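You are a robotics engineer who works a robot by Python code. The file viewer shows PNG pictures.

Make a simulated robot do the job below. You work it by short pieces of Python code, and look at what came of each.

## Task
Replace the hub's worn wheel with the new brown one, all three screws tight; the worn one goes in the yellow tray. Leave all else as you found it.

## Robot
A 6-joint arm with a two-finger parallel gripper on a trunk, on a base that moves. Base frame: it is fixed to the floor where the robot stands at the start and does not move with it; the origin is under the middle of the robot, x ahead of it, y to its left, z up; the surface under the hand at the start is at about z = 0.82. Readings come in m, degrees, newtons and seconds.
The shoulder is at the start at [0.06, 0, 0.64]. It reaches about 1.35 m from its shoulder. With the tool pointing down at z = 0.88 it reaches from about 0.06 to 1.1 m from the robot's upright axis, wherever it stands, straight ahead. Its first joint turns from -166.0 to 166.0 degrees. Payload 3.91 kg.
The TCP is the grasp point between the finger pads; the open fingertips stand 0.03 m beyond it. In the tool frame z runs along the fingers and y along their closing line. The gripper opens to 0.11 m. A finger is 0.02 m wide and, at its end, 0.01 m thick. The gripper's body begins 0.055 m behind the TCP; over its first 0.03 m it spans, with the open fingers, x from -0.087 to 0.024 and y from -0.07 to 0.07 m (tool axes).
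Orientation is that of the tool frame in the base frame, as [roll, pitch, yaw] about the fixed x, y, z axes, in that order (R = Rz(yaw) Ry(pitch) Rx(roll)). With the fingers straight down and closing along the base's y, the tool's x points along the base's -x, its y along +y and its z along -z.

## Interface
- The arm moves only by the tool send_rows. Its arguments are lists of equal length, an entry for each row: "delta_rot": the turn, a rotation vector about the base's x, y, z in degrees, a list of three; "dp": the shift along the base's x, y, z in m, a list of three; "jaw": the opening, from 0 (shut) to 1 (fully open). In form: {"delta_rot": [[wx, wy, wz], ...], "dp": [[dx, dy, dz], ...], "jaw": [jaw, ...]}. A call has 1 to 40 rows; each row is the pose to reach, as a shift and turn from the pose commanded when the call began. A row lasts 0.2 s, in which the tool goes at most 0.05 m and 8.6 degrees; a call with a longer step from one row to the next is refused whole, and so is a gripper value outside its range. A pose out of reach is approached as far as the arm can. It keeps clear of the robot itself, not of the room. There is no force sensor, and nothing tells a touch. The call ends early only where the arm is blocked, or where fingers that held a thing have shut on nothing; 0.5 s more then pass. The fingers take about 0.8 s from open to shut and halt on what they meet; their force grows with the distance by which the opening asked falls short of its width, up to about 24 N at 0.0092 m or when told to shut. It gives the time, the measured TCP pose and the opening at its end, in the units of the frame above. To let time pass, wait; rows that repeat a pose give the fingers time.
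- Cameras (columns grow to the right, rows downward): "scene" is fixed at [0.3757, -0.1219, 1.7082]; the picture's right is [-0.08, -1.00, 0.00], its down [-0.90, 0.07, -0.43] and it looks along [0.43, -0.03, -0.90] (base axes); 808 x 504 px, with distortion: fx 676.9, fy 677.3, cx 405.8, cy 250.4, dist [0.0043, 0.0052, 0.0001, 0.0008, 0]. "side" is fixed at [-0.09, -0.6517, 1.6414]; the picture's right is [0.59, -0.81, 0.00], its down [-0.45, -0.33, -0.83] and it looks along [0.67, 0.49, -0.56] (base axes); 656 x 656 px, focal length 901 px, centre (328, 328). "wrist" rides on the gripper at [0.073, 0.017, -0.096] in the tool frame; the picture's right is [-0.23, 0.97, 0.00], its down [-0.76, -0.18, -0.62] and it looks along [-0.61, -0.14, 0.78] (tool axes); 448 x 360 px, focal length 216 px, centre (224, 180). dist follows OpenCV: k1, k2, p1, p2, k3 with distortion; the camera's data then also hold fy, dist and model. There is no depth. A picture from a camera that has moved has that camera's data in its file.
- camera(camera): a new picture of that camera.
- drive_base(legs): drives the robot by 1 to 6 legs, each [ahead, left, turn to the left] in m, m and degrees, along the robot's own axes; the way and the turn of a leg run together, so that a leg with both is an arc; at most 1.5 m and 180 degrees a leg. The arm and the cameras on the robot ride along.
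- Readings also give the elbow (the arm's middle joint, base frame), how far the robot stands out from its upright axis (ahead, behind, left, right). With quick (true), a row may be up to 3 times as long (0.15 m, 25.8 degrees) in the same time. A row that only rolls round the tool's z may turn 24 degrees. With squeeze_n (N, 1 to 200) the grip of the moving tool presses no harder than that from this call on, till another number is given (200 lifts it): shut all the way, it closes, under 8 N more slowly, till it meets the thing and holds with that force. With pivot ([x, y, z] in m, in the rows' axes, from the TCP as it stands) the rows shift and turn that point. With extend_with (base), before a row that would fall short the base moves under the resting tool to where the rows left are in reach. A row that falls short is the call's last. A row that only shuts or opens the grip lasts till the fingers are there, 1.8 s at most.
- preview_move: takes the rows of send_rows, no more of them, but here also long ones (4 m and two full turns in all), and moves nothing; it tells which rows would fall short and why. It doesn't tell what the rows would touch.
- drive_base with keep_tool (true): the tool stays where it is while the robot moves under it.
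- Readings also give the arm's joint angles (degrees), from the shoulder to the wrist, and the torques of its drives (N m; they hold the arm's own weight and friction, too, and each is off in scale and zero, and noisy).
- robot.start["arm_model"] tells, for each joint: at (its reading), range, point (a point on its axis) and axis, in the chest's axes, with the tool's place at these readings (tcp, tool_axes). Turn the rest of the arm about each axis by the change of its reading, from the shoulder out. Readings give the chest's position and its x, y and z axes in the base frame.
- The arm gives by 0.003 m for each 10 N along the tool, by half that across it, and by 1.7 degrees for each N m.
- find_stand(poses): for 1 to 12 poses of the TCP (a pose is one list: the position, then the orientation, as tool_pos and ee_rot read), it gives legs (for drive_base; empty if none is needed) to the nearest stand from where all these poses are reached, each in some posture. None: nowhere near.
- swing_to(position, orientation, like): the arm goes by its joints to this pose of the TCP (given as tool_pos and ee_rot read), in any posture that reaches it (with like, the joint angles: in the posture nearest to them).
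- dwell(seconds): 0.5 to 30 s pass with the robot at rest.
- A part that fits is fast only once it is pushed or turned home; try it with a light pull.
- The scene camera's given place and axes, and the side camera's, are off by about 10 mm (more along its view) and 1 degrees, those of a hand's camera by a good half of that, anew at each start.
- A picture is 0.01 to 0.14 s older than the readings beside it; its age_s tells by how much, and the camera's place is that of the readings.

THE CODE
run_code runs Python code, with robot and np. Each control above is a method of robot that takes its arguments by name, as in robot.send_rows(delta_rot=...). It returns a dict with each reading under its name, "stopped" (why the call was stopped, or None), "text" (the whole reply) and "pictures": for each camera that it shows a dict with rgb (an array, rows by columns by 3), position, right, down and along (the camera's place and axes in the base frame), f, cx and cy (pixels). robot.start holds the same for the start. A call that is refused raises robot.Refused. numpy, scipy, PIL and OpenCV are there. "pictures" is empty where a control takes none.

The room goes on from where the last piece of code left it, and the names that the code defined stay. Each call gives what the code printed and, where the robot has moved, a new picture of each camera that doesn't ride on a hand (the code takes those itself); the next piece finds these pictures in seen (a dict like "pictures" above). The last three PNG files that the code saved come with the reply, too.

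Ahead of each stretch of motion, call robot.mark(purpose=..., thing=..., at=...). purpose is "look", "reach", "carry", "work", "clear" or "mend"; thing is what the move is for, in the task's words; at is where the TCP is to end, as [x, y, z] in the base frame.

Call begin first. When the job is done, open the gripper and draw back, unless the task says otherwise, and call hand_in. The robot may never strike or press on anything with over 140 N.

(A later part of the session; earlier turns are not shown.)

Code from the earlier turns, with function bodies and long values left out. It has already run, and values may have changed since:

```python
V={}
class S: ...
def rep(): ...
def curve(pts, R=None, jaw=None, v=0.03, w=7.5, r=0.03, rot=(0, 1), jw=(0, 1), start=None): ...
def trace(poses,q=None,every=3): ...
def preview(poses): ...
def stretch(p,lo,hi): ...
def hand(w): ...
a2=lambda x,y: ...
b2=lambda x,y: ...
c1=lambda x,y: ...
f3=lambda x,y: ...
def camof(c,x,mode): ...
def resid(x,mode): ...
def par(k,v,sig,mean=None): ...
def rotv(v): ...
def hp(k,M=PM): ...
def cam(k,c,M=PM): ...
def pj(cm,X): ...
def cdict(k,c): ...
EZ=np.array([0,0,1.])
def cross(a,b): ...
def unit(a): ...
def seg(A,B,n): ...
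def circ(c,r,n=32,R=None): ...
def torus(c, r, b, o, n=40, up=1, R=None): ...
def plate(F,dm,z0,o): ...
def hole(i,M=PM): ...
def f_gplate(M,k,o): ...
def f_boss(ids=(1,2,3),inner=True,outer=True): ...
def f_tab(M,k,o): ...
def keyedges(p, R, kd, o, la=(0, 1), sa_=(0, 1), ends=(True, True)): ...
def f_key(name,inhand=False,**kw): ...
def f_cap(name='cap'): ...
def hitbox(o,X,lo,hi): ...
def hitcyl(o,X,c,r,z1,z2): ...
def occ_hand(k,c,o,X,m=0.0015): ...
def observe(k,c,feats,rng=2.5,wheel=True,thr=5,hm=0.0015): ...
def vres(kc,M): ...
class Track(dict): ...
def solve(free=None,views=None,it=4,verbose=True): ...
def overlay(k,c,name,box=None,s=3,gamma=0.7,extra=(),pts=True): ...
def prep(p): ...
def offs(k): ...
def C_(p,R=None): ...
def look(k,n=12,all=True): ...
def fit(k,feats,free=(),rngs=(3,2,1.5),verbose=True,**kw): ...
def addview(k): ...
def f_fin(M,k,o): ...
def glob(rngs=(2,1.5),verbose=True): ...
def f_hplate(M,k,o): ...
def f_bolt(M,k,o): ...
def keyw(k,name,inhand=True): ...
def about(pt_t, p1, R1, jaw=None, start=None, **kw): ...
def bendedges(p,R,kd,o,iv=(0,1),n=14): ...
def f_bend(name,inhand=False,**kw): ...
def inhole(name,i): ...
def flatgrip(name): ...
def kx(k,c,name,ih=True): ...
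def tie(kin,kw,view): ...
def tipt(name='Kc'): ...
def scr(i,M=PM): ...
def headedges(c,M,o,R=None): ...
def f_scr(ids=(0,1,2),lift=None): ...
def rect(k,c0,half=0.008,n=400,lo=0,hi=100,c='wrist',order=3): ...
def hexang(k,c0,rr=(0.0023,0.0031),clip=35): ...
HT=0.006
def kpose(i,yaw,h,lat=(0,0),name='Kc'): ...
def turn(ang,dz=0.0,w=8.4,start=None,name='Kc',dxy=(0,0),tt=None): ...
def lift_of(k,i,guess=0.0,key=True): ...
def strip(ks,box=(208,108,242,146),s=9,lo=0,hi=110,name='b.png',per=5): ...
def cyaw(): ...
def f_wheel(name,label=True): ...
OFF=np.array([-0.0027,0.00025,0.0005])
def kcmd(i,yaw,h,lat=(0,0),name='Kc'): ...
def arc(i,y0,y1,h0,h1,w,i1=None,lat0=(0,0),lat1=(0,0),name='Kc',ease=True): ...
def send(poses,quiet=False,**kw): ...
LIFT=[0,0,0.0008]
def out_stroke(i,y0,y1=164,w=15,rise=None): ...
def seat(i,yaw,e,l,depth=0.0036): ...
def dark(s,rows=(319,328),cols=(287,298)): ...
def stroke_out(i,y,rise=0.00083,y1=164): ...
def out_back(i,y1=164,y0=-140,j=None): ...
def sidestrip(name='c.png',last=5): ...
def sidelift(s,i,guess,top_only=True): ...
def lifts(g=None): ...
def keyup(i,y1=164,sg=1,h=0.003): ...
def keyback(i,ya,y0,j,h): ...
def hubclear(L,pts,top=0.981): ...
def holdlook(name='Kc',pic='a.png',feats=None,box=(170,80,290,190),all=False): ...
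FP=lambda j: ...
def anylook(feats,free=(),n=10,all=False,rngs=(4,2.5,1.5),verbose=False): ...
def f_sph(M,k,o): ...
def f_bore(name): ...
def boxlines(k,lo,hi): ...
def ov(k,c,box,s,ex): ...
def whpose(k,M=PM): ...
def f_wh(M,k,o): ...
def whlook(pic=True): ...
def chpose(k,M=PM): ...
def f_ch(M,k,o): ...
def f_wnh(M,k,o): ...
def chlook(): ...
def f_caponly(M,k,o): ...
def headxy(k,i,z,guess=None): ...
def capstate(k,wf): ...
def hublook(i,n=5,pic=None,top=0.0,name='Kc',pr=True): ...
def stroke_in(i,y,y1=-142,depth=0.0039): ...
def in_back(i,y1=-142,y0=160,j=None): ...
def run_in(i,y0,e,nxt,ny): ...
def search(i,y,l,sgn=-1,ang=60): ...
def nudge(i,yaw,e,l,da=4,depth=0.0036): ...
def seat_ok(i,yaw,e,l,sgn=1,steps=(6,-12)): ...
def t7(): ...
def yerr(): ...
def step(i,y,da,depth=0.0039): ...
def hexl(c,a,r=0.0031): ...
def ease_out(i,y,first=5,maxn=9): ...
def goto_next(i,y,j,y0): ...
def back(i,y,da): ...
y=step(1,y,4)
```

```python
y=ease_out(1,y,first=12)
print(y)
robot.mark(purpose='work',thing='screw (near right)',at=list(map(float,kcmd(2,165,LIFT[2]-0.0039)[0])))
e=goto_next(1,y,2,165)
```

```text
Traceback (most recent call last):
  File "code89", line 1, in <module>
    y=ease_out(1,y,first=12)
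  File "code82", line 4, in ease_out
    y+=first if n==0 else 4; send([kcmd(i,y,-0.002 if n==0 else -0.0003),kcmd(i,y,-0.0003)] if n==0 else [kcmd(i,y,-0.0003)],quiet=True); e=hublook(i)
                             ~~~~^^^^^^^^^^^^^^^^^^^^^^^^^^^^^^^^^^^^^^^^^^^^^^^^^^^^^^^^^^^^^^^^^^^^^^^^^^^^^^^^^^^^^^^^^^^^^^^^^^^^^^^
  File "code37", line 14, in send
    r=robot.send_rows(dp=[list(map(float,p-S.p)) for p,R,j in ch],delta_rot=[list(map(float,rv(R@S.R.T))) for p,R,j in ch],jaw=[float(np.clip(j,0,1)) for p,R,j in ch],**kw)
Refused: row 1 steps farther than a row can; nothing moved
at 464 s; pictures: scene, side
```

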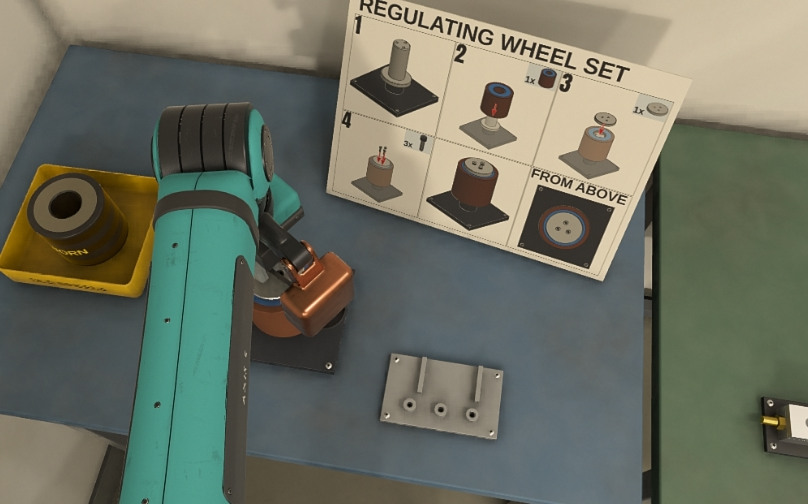

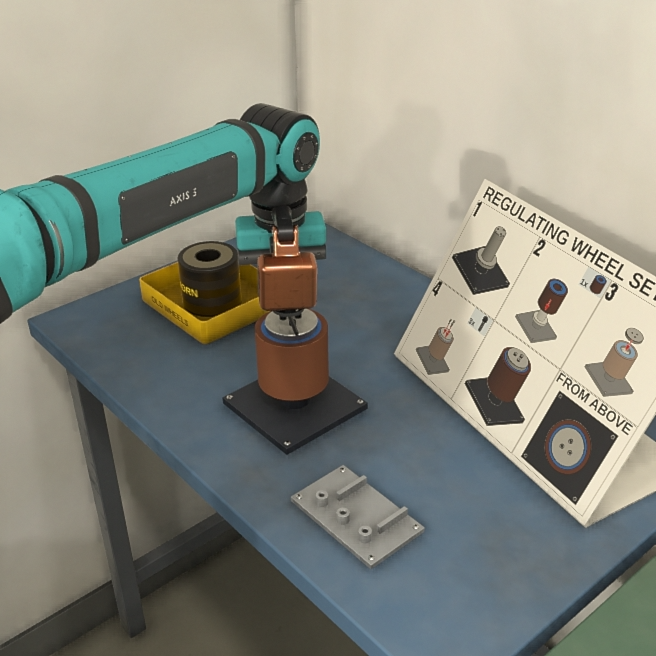

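```python
def ease_out(i,y,first=12,maxn=4):
    for n in range(maxn):
        if n==0:
            L=[kcmd(i,y+first/2,-0.0039),kcmd(i,y+first,-0.0025),kcmd(i,y+first,-0.0003)]; y+=first
        else:
            y+=3; L=[kcmd(i,y,-0.0003)]
        send(L,quiet=True); e=hublook(i)
        if e[2]>-0.0016: return y
    raise RuntimeError('key stuck')
print(y)
y=ease_out(1,y,first=14)
print(y)
overlay(S.k,'wrist','w.png',(150,50,300,200),7,gamma=.6,pts=False,extra=kx(S.k,'wrist','Kc')[3:6])
```

```text
-138
v176 t 464.5 tip [ 0.16 -0.41  0.47] yaw -124.0 rot [ 0.   -0.06 -0.04] gap 0.0047 tau [0.63, -29.07, -21.29, -0.04, -0.2, -0.05]
-124
at 464 s; pictures: scene, side, w.png
```

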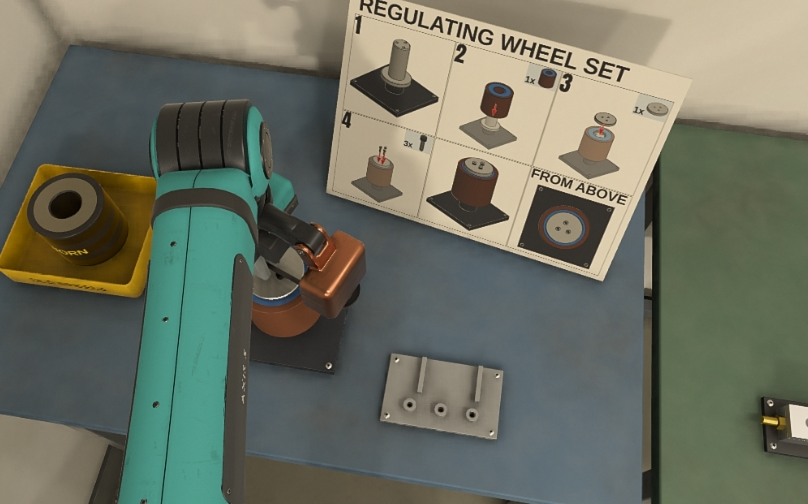

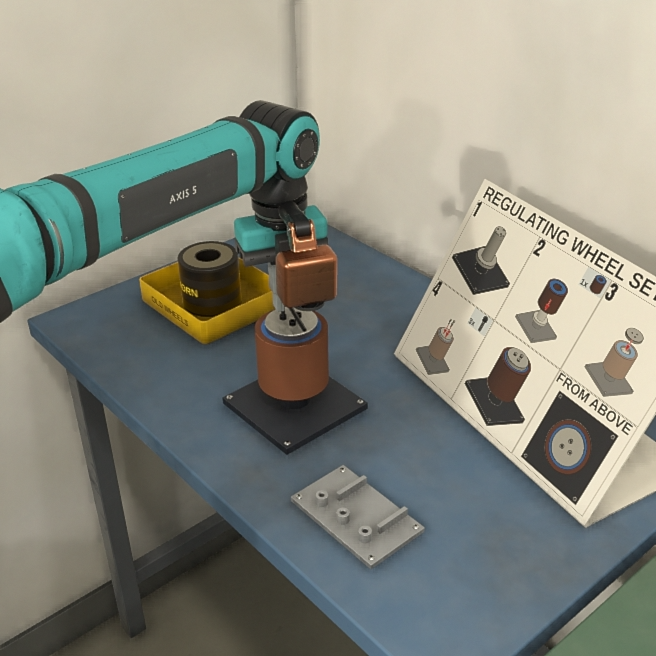

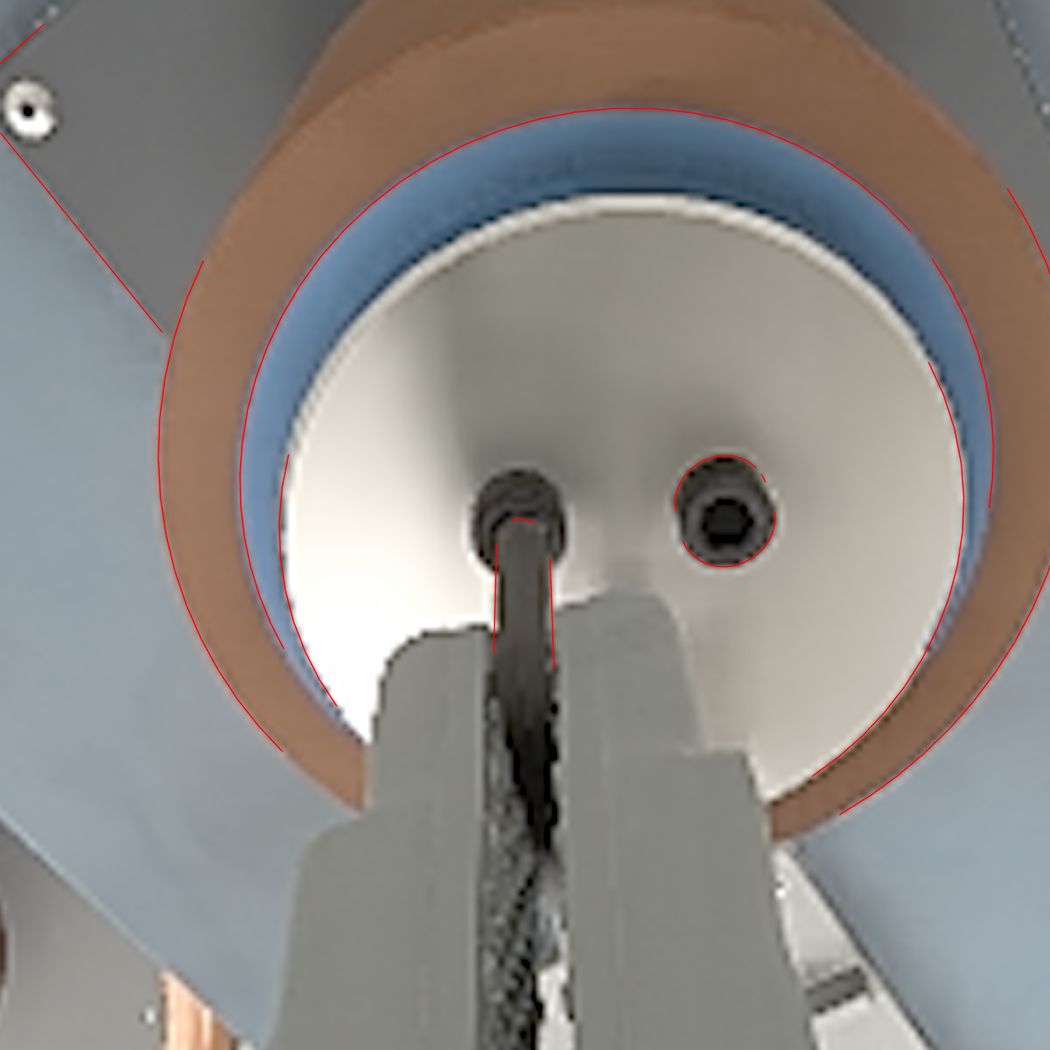

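```python
robot.mark(purpose='work',thing='screw (near right)',at=list(map(float,kcmd(2,165,LIFT[2]-0.0039)[0])))
e=goto_next(1,y,2,165)
y=seat_ok(2,165,e,LIFT[2],steps=(-5,7))
print(y)
overlay(S.k,'wrist','w.png',(150,50,300,200),7,gamma=.6,pts=False,extra=kx(S.k,'wrist','Kc')[3:6])
```

```text
v177 t 468.0 tip [ 0.83 -0.21  2.88] yaw 164.9 rot [ 0.13 -0.15 -0.05] gap 0.0047 tau [0.58, -27.84, -21.33, 0.0, -0.04, -0.02]
v178 t 468.9 tip [-0.35 -0.04 -1.54] yaw 164.8 rot [ 0.17 -0.11 -0.16] gap 0.0047 tau [0.67, -26.67, -21.51, 0.08, -0.1, -0.01]
v179 t 470.0 tip [ 0.08  0.25 -0.59] yaw 160.0 rot [ 0.07 -0.13 -0.02] gap 0.0047 tau [-0.2, -25.66, -19.94, 0.22, -0.22, -0.03]
v180 t 471.0 tip [ 0.04  0.18 -0.71] yaw 167.1 rot [-0.01  0.04  0.14] gap 0.0047 tau [-0.15, -24.98, -20.25, 0.17, -0.33, -0.02]
Traceback (most recent call last):
  File "code91", line 3, in <module>
    y=seat_ok(2,165,e,LIFT[2],steps=(-5,7))
  File "code77", line 14, in seat_ok
    raise RuntimeError('not seated')
RuntimeError: not seated
at 471 s; pictures: scene, side
```

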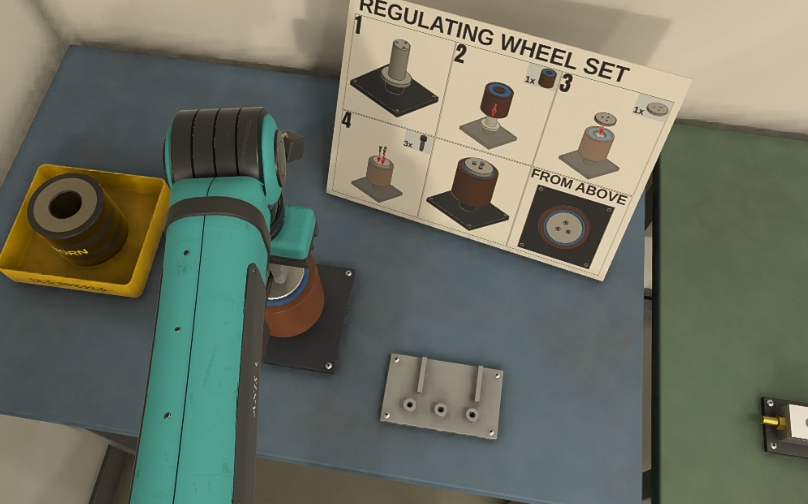

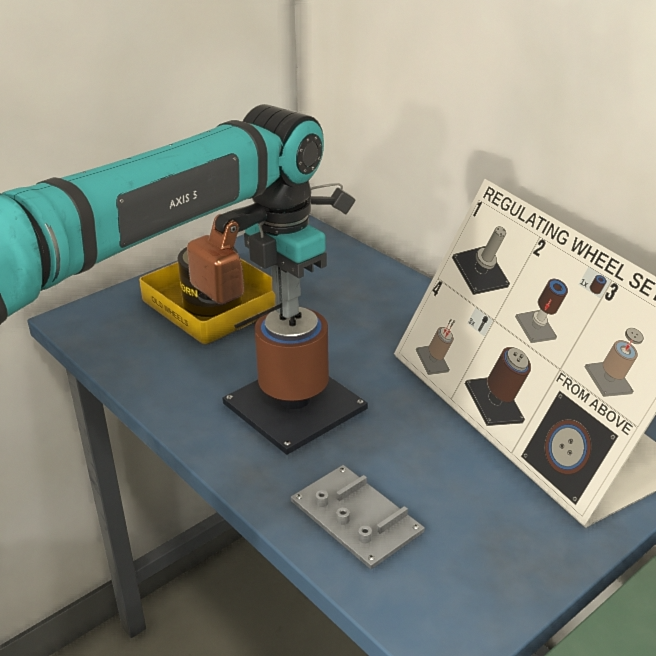

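```python
overlay('v177','wrist','w1.png',(180,90,270,170),11,gamma=.5,pts=False,extra=kx('v177','wrist','Kc')[3:6])
overlay('v178','wrist','w2.png',(180,90,270,170),11,gamma=.5,pts=False,extra=kx('v178','wrist','Kc')[3:6])
overlay('v180','wrist','w3.png',(180,90,270,170),11,gamma=.5,pts=False,extra=kx('v180','wrist','Kc')[3:6])
```

```text
at 471 s; pictures: w1.png, w2.png, w3.png
```

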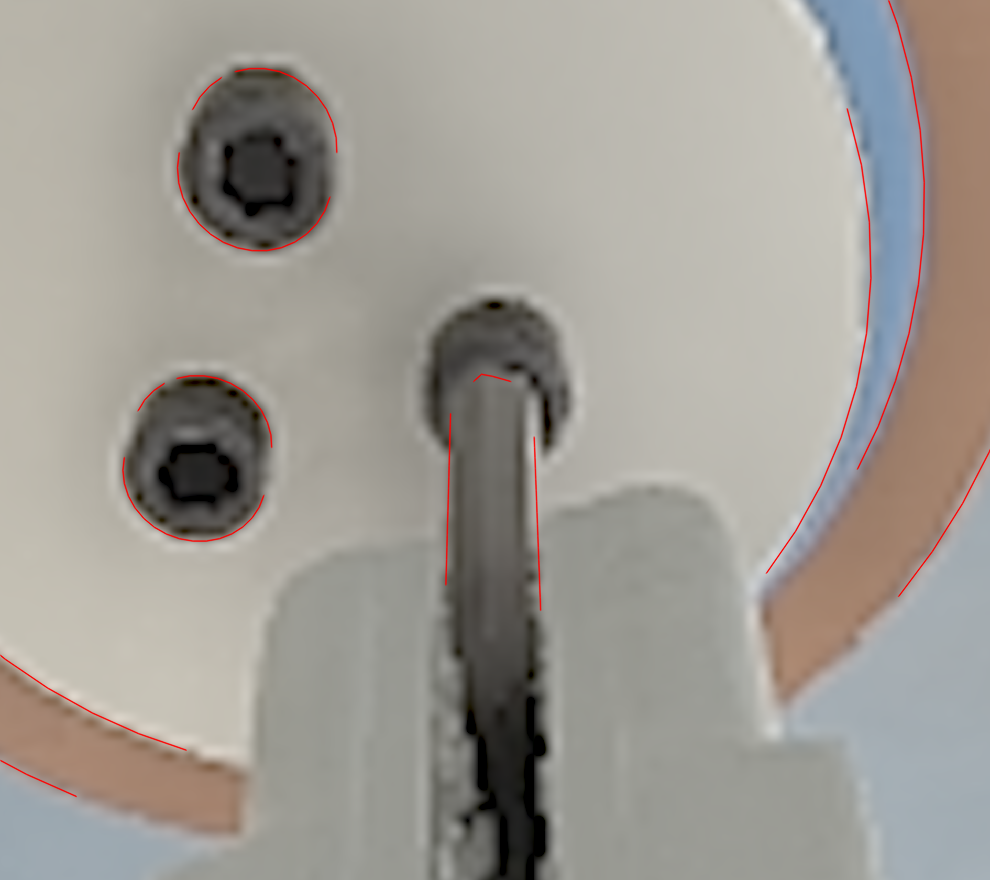

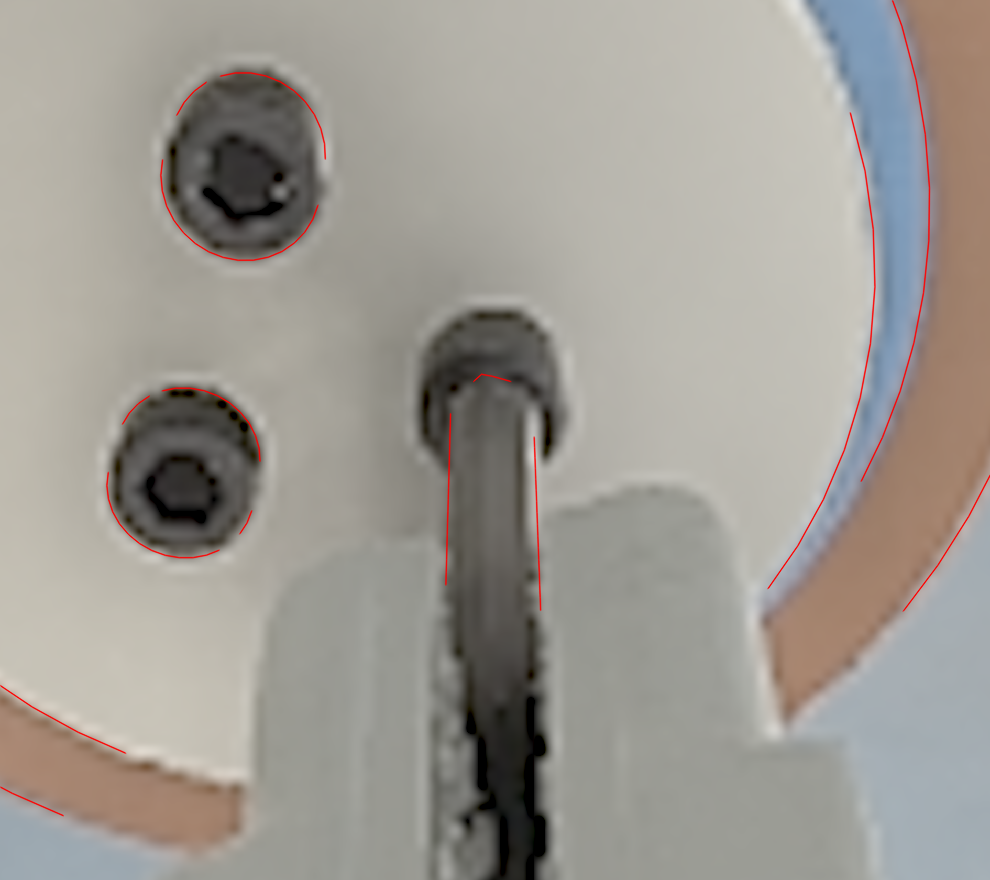

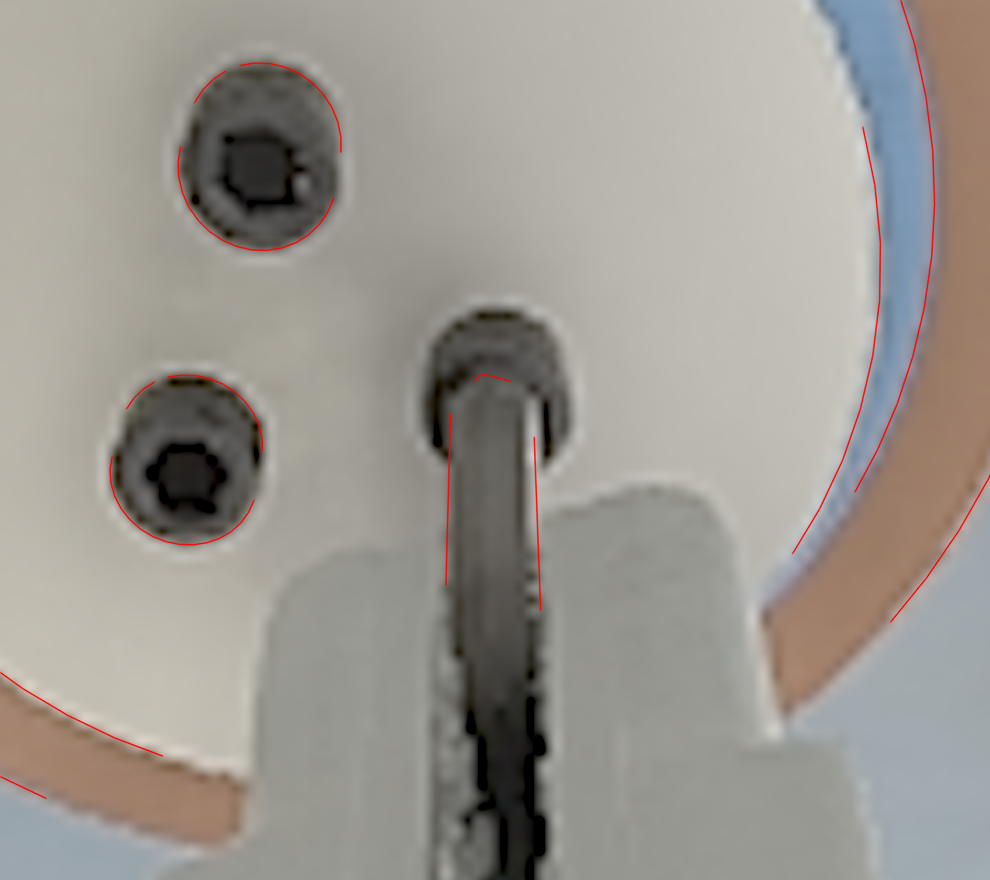

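```python
for n in range(150,181):
    k='v%d'%n
    if k not in V: continue
    p,R=hp(k); yw=np.degrees(np.arctan2(-R[1,0],-R[0,0])); tp=p+R@tipt()
    i0=int(np.argmin([np.linalg.norm((tp-scr(i))[:2]) for i in range(3)]))
    out=[]
    for j in range(3):
        if j==i0: out.append('   key   '); continue
        c0=scr(j)+EZ*(HT+(LIFT[j])); q=pj(cam(k,'wrist'),c0[None])[0]
        out.append((np.round(q).astype(int).tolist(),hexang(k,c0),hexang(k,c0,clip=60)))
    print(k,V[k]['rd']['clock'],i0,round(yw),round((tp[2]-0.976)*1000,1),out)
```

```text
v150 381.4 2 -142 -2.5 [([229, 98], (np.float64(8.7), np.float64(0.61)), (np.float64(11.4), np.float64(0.74))), ([200, 111], (np.float64(-18.0), np.float64(2.48)), (np.float64(-18.0), np.float64(2.49))), '   key   ']
v151 385.6 0 161 6.4 ['   key   ', ([219, 148], (np.float64(-24.4), np.float64(1.34)), (np.float64(-23.9), np.float64(2.03))), ([245, 141], (np.float64(-25.3), np.float64(0.91)), (np.float64(-22.9), np.float64(1.32)))]
v152 386.4 0 161 1.5 ['   key   ', ([220, 152], (np.float64(-20.6), np.float64(0.66)), (np.float64(-13.2), np.float64(0.53))), ([246, 144], (np.float64(-22.3), np.float64(1.86)), (np.float64(-20.5), np.float64(2.67)))]
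v153 391.4 0 -142 -0.3 ['   key   ', ([197, 138], (np.float64(-17.2), np.float64(1.97)), (np.float64(-17.6), np.float64(2.19))), ([221, 153], (np.float64(1.7), np.float64(1.12)), (np.float64(1.9), np.float64(2.46)))]
v154 395.5 0 161 5.1 ['   key   ', ([220, 151], (np.float64(-22.5), np.float64(0.46)), (np.float64(-7.1), np.float64(0.28))), ([246, 143], (np.float64(20.0), np.float64(0.86)), (np.float64(21.3), np.float64(0.69)))]
v155 396.4 0 161 0.1 ['   key   ', ([219, 153], (np.float64(-28.9), np.float64(0.68)), (np.float64(-29.9), np.float64(1.62))), ([246, 145], (np.float64(-13.6), np.float64(0.56)), (np.float64(-14.5), np.float64(1.09)))]
v156 401.3 0 -142 -0.8 ['   key   ', ([197, 138], (np.float64(-19.0), np.float64(1.64)), (np.float64(-20.2), np.float64(1.98))), ([220, 154], (np.float64(5.4), np.float64(0.7)), (np.float64(5.1), np.float64(1.51)))]
v157 405.4 0 161 4.3 ['   key   ', ([220, 150], (np.float64(9.2), np.float64(0.97)), (np.float64(12.9), np.float64(2.12))), ([246, 142], (np.float64(-9.9), np.float64(0.95)), (np.float64(-9.8), np.float64(1.43)))]
v158 406.3 0 161 1.8 ['   key   ', ([220, 152], (np.float64(6.3), np.float64(0.95)), (np.float64(5.5), np.float64(1.56))), ([246, 144], (np.float64(-16.8), np.float64(2.33)), (np.float64(-16.7), np.float64(3.3)))]
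v159 407.6 0 166 -0.3 ['   key   ', ([217, 152], (np.float64(24.8), np.float64(0.0)), (np.float64(-16.2), np.float64(0.25))), ([244, 147], (np.float64(24.8), np.float64(0.0)), (np.float64(24.6), np.float64(0.0)))]
v160 412.6 0 -142 -1.8 ['   key   ', ([197, 138], (np.float64(-21.8), np.float64(1.39)), (np.float64(-22.0), np.float64(1.57))), ([220, 154], (np.float64(6.4), np.float64(0.46)), (np.float64(2.6), np.float64(1.26)))]
v161 416.7 0 161 4.3 ['   key   ', ([219, 150], (np.float64(-22.3), np.float64(1.16)), (np.float64(-22.3), np.float64(1.74))), ([245, 142], (np.float64(5.4), np.float64(1.13)), (np.float64(2.7), np.float64(1.66)))]
v162 417.6 0 161 0.8 ['   key   ', ([219, 152], (np.float64(30.0), np.float64(0.81)), (np.float64(29.3), np.float64(1.39))), ([246, 145], (np.float64(-16.3), np.float64(0.91)), (np.float64(-16.6), np.float64(1.58)))]
v163 418.6 0 166 -0.8 ['   key   ', ([217, 153], (np.float64(24.8), np.float64(0.0)), (np.float64(-9.9), np.float64(0.23))), ([244, 147], (np.float64(24.8), np.float64(0.0)), (np.float64(24.6), np.float64(0.0)))]
v164 423.5 0 -142 -2.6 ['   key   ', ([197, 139], (np.float64(-2.9), np.float64(1.03)), (np.float64(-2.6), np.float64(1.08))), ([220, 155], (np.float64(28.1), np.float64(0.95)), (np.float64(-27.7), np.float64(0.67)))]
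v165 427.6 0 161 3.3 ['   key   ', ([219, 151], (np.float64(-25.6), np.float64(0.43)), (np.float64(-20.6), np.float64(0.61))), ([245, 144], (np.float64(18.2), np.float64(0.18)), (np.float64(17.9), np.float64(0.54)))]
v166 428.6 0 164 -1.5 ['   key   ', ([218, 153], (np.float64(-6.7), np.float64(0.12)), (np.float64(-5.6), np.float64(1.19))), ([245, 147], (np.float64(24.8), np.float64(0.0)), (np.float64(24.6), np.float64(0.0)))]
v167 440.2 0 -105 -3.4 ['   key   ', ([195, 122], (np.float64(-21.3), np.float64(0.46)), (np.float64(-21.1), np.float64(1.37))), ([205, 149], (np.float64(10.4), np.float64(0.31)), (np.float64(13.9), np.float64(1.22)))]
v168 441.6 0 -114 -3.3 ['   key   ', ([194, 126], (np.float64(3.6), np.float64(0.33)), (np.float64(4.5), np.float64(0.83))), ([208, 151], (np.float64(24.8), np.float64(0.0)), (np.float64(24.6), np.float64(0.0)))]
v169 442.6 0 -109 -0.6 ['   key   ', ([195, 123], (np.float64(-13.3), np.float64(0.58)), (np.float64(-15.3), np.float64(1.12))), ([206, 148], (np.float64(-9.3), np.float64(0.34)), (np.float64(-13.2), np.float64(1.18)))]
v170 445.9 1 162 3.5 [([231, 97], (np.float64(16.3), np.float64(0.75)), (np.float64(12.8), np.float64(0.36))), '   key   ', ([253, 117], (np.float64(-20.2), np.float64(1.19)), (np.float64(-18.6), np.float64(1.42)))]
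v171 446.6 1 162 0.2 [([231, 98], (np.float64(14.7), np.float64(1.66)), (np.float64(14.7), np.float64(1.67))), '   key   ', ([254, 119], (np.float64(-19.1), np.float64(0.94)), (np.float64(-23.8), np.float64(1.42)))]
v172 447.8 1 166 -1.4 [([234, 99], (np.float64(8.0), np.float64(1.45)), (np.float64(6.2), np.float64(1.85))), '   key   ', ([255, 122], (np.float64(-6.1), np.float64(2.01)), (np.float64(-5.5), np.float64(2.53)))]
v173 458.2 1 -133 -2.4 [([254, 122], (np.float64(15.3), np.float64(0.84)), (np.float64(15.2), np.float64(0.85))), '   key   ', ([244, 149], (np.float64(24.8), np.float64(0.0)), (np.float64(24.6), np.float64(0.0)))]
v174 458.9 1 -128 -2.4 [([255, 125], (np.float64(20.0), np.float64(1.58)), (np.float64(20.6), np.float64(1.6))), '   key   ', ([243, 150], (np.float64(24.8), np.float64(0.0)), (np.float64(24.6), np.float64(0.0)))]
v175 461.0 1 -114 -3.4 [([255, 133], (np.float64(11.9), np.float64(0.89)), (np.float64(6.9), np.float64(1.16))), '   key   ', ([236, 154], (np.float64(24.8), np.float64(0.0)), (np.float64(24.6), np.float64(0.0)))]
v176 464.5 1 -124 0.6 [([254, 125], (np.float64(16.9), np.float64(1.39)), (np.float64(16.6), np.float64(1.62))), '   key   ', ([240, 149], (np.float64(24.8), np.float64(0.0)), (np.float64(24.6), np.float64(0.0)))]
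v177 468.0 2 165 3.7 [([203, 106], (np.float64(17.0), np.float64(1.8)), (np.float64(15.6), np.float64(1.92))), ([198, 134], (np.float64(-1.6), np.float64(1.96)), (np.float64(-0.8), np.float64(2.05))), '   key   ']
v178 468.9 2 165 -0.8 [([202, 107], (np.float64(22.3), np.float64(1.91)), (np.float64(23.4), np.float64(2.1))), ([196, 135], (np.float64(-1.4), np.float64(1.28)), (np.float64(-0.7), np.float64(1.36))), '   key   ']
v179 470.0 2 160 0.2 [([201, 109], (np.float64(18.7), np.float64(0.3)), (np.float64(17.0), np.float64(0.36))), ([198, 137], (np.float64(-2.2), np.float64(1.49)), (np.float64(-2.2), np.float64(1.53))), '   key   ']
v180 471.0 2 167 0.1 [([203, 106], (np.float64(17.7), np.float64(2.29)), (np.float64(17.7), np.float64(2.53))), ([197, 134], (np.float64(2.7), np.float64(1.14)), (np.float64(2.2), np.float64(1.46))), '   key   ']
at 471 s; pictures: none, as the robot has not moved
```

```python
l=LIFT[2]; c=np.array([-0.0004,-0.0001])
send([kcmd(2,167,l+0.0003),kcmd(2,165,l+0.0003,c),kcmd(2,165,l-0.0014,c),kcmd(2,165,l-0.0040,c*.6)],quiet=True)
e=hublook(2,top=l); y=165
```

```text
v181 t 472.3 tip [-0.18  0.08 -2.69] yaw 165.0 rot [0.03 0.23 0.01] gap 0.0047 tau [0.68, -27.89, -21.62, 0.04, -0.16, -0.11]
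at 472 s; pictures: scene, side
```

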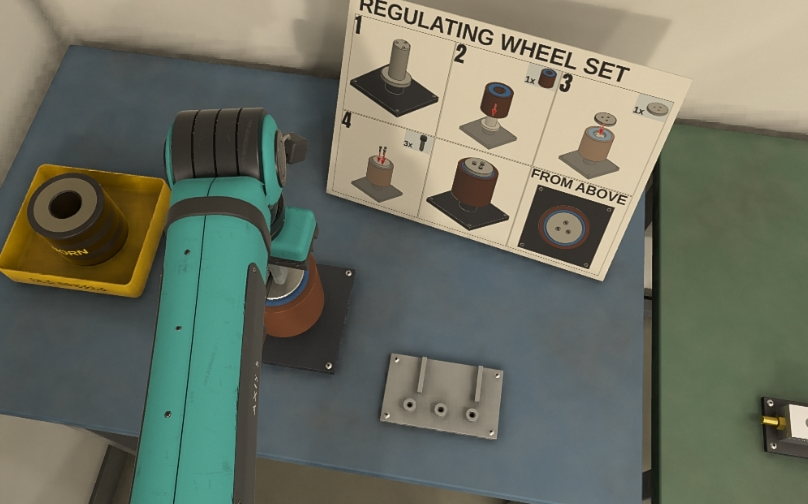

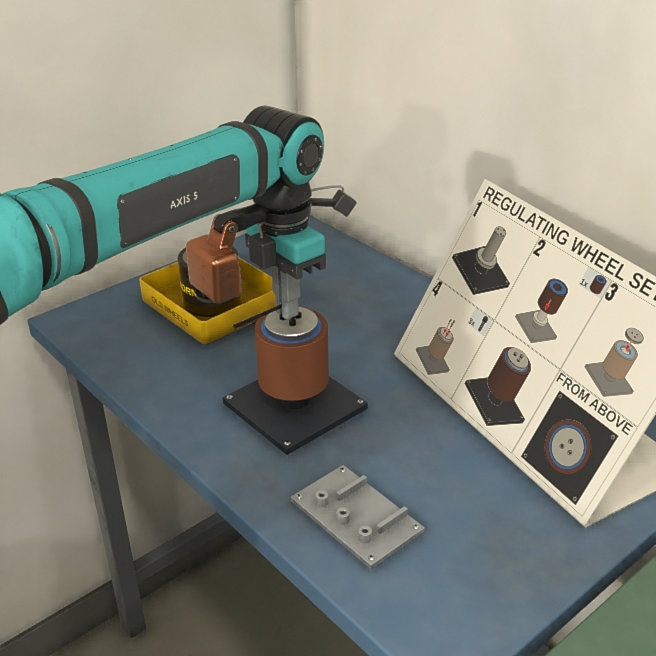

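```python
y=step(2,y,y+58)
def tighten(i,y,ymin=-162):
    while y>ymin:
        t=t7(); g=S.rd['finger_gap']
        if g>=0.0054 or (t>=0.45 and g>=0.005): return y,True
        da=25 if t<0.08 else (16 if t<0.22 else (8 if t<0.34 else 5))
        y=step(i,y,min(da,y-ymin))
    return y,False
y,ok=tighten(2,y); print(y,ok)
```

```text
yaw -58 t7 -0.03 lag 0.2 gap 0.0047 dz 0.8 [1.7, -27.98, -21.68, -0.78, -0.17]
yaw -83 t7 0.11 lag 0.1 gap 0.0047 dz 1.0 [2.45, -28.39, -21.51, -1.15, -0.26]
yaw -99 t7 0.1 lag 0.6 gap 0.0047 dz 0.6 [1.42, -27.67, -21.57, -0.07, -0.34]
yaw -115 t7 0.29 lag 0.5 gap 0.0048 dz 1.4 [1.21, -30.76, -22.07, -0.12, 0.56]
yaw -123 t7 0.3 lag 0.8 gap 0.0048 dz 1.5 [1.4, -29.32, -21.18, -0.12, 0.54]
yaw -131 t7 0.49 lag 1.0 gap 0.0049 dz 0.4 [1.2, -27.73, -21.64, -0.05, 0.01]
yaw -136 t7 0.48 lag 1.0 gap 0.0054 dz 0.4 [-1.32, -27.79, -21.71, 0.52, -0.51]
-136 True
at 483 s; pictures: scene, side
```

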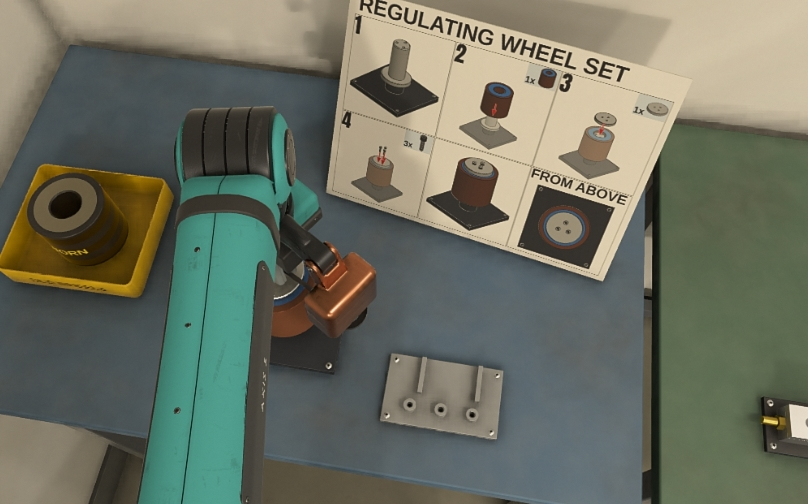

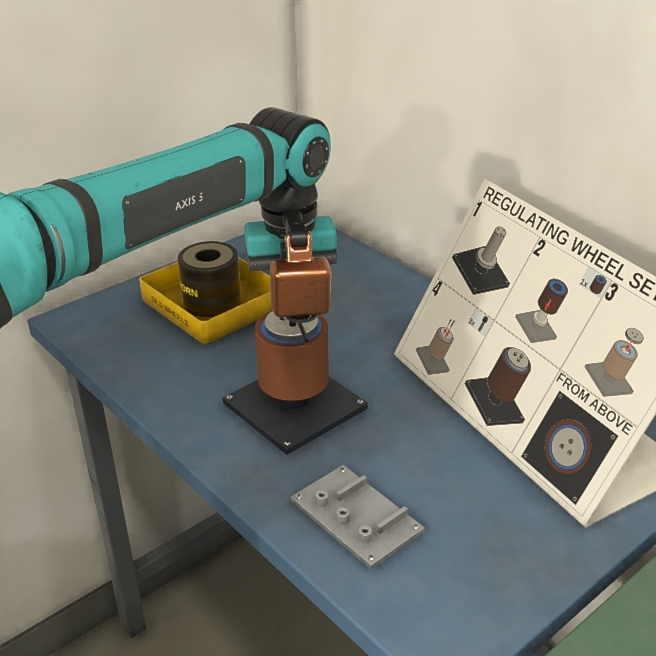

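```python
LIFT[2]=0
y=ease_out(2,y,first=12)
robot.mark(purpose='work',thing='screw (far)',at=list(map(float,kcmd(0,-102.5,-0.0039)[0])))
y0=-102.5
send([kcmd(2,y,0.0035)]+arc(2,y,y0,0.004,0.0035,8.4,0)+[kcmd(0,y0,0.0015)],quiet=True); y=y0
e=hublook(0,n=20)
overlay(S.k,'wrist','w1.png',(180,90,270,170),11,gamma=.5,pts=False,extra=kx(S.k,'wrist','Kc')[3:6])
```

```text
v182 t 484.1 tip [-0.07  0.12  0.52] yaw -123.7 rot [-0.18  0.26  0.25] gap 0.0047 tau [0.81, -28.3, -21.84, -0.01, -0.02, -0.05]
v183 t 485.6 tip [ 0.35 -0.86  0.81] yaw -102.6 rot [-0.16  0.14 -0.11] gap 0.0047 tau [0.65, -30.92, -21.54, -0.15, -0.27, 0.01]
at 486 s; pictures: scene, side, w1.png
```

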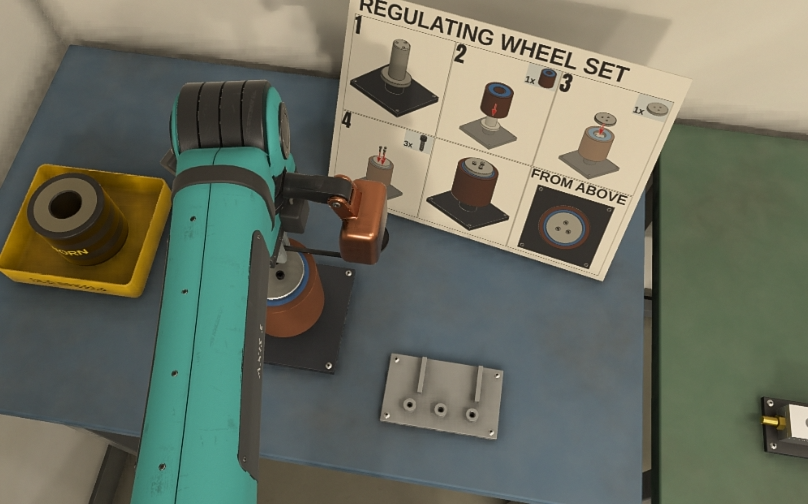

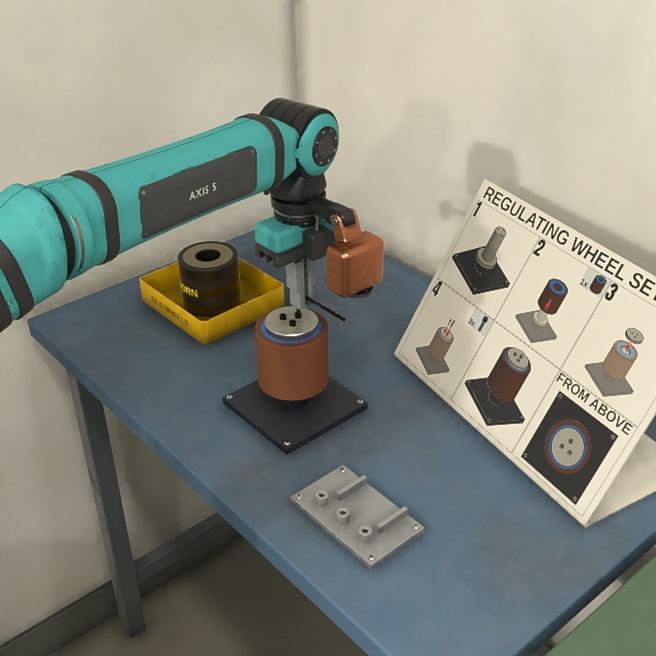

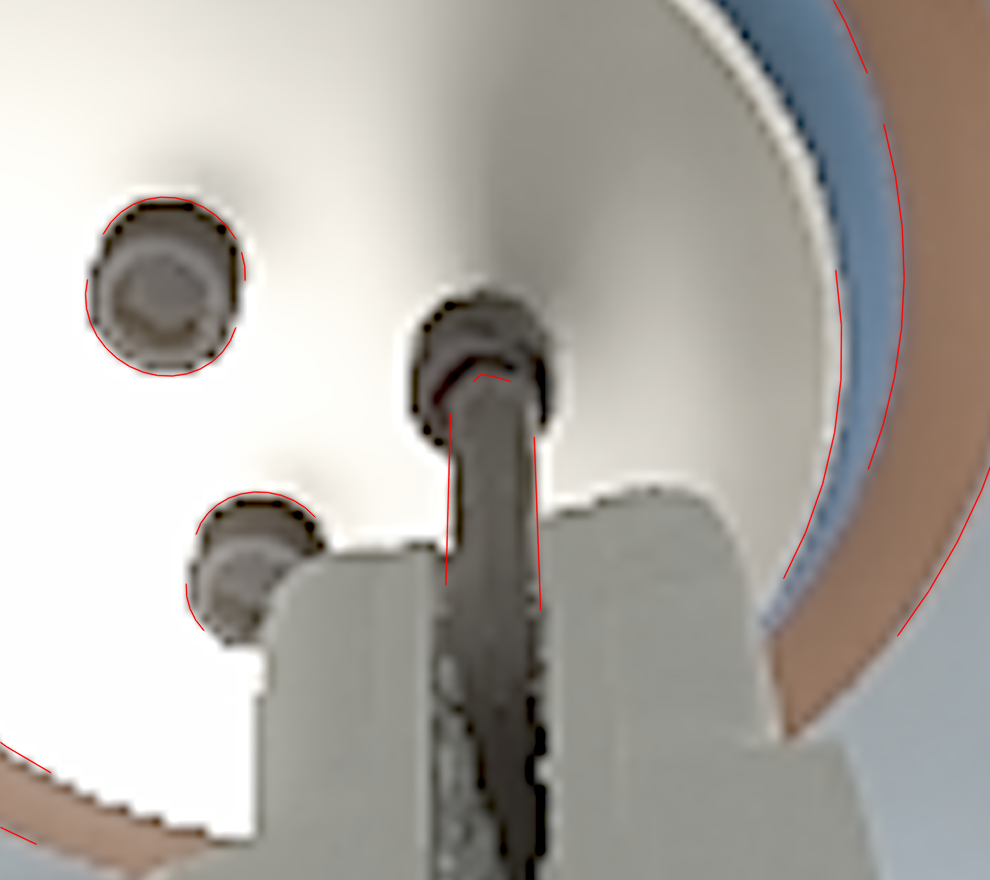

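```python
c=np.array([-0.0003,0.0006])
send([kcmd(0,y,0.0008,c),kcmd(0,y,-0.0014,c),kcmd(0,y,-0.0040,c*.6)],quiet=True)
e=hublook(0)
if e[2]<-0.0014:
    y=step(0,y,16); y,ok=tighten(0,y); print(y,ok)
```

```text
v184 t 486.5 tip [-0.25 -0.16 -3.06] yaw -102.8 rot [-0.23  0.07 -0.29] gap 0.0047 tau [0.54, -29.68, -20.89, 0.01, 0.01, -0.13]
yaw -118.5 t7 0.37 lag 0.5 gap 0.0048 dz 0.4 [0.9, -33.29, -21.87, -0.04, 0.47]
yaw -123.5 t7 0.28 lag 0.7 gap 0.0048 dz 0.4 [1.23, -32.44, -22.1, -0.24, 0.59]
yaw -131.5 t7 0.37 lag 1.0 gap 0.0049 dz 0.4 [1.63, -30.96, -20.99, -0.03, 0.65]
yaw -136.5 t7 0.43 lag 0.9 gap 0.0052 dz 0.4 [0.87, -33.98, -21.31, 0.0, 0.72]
yaw -141.5 t7 0.49 lag 0.9 gap 0.006 dz 0.3 [0.97, -32.17, -22.5, 0.17, 0.12]
-141.5 True
at 490 s; pictures: scene, side
```

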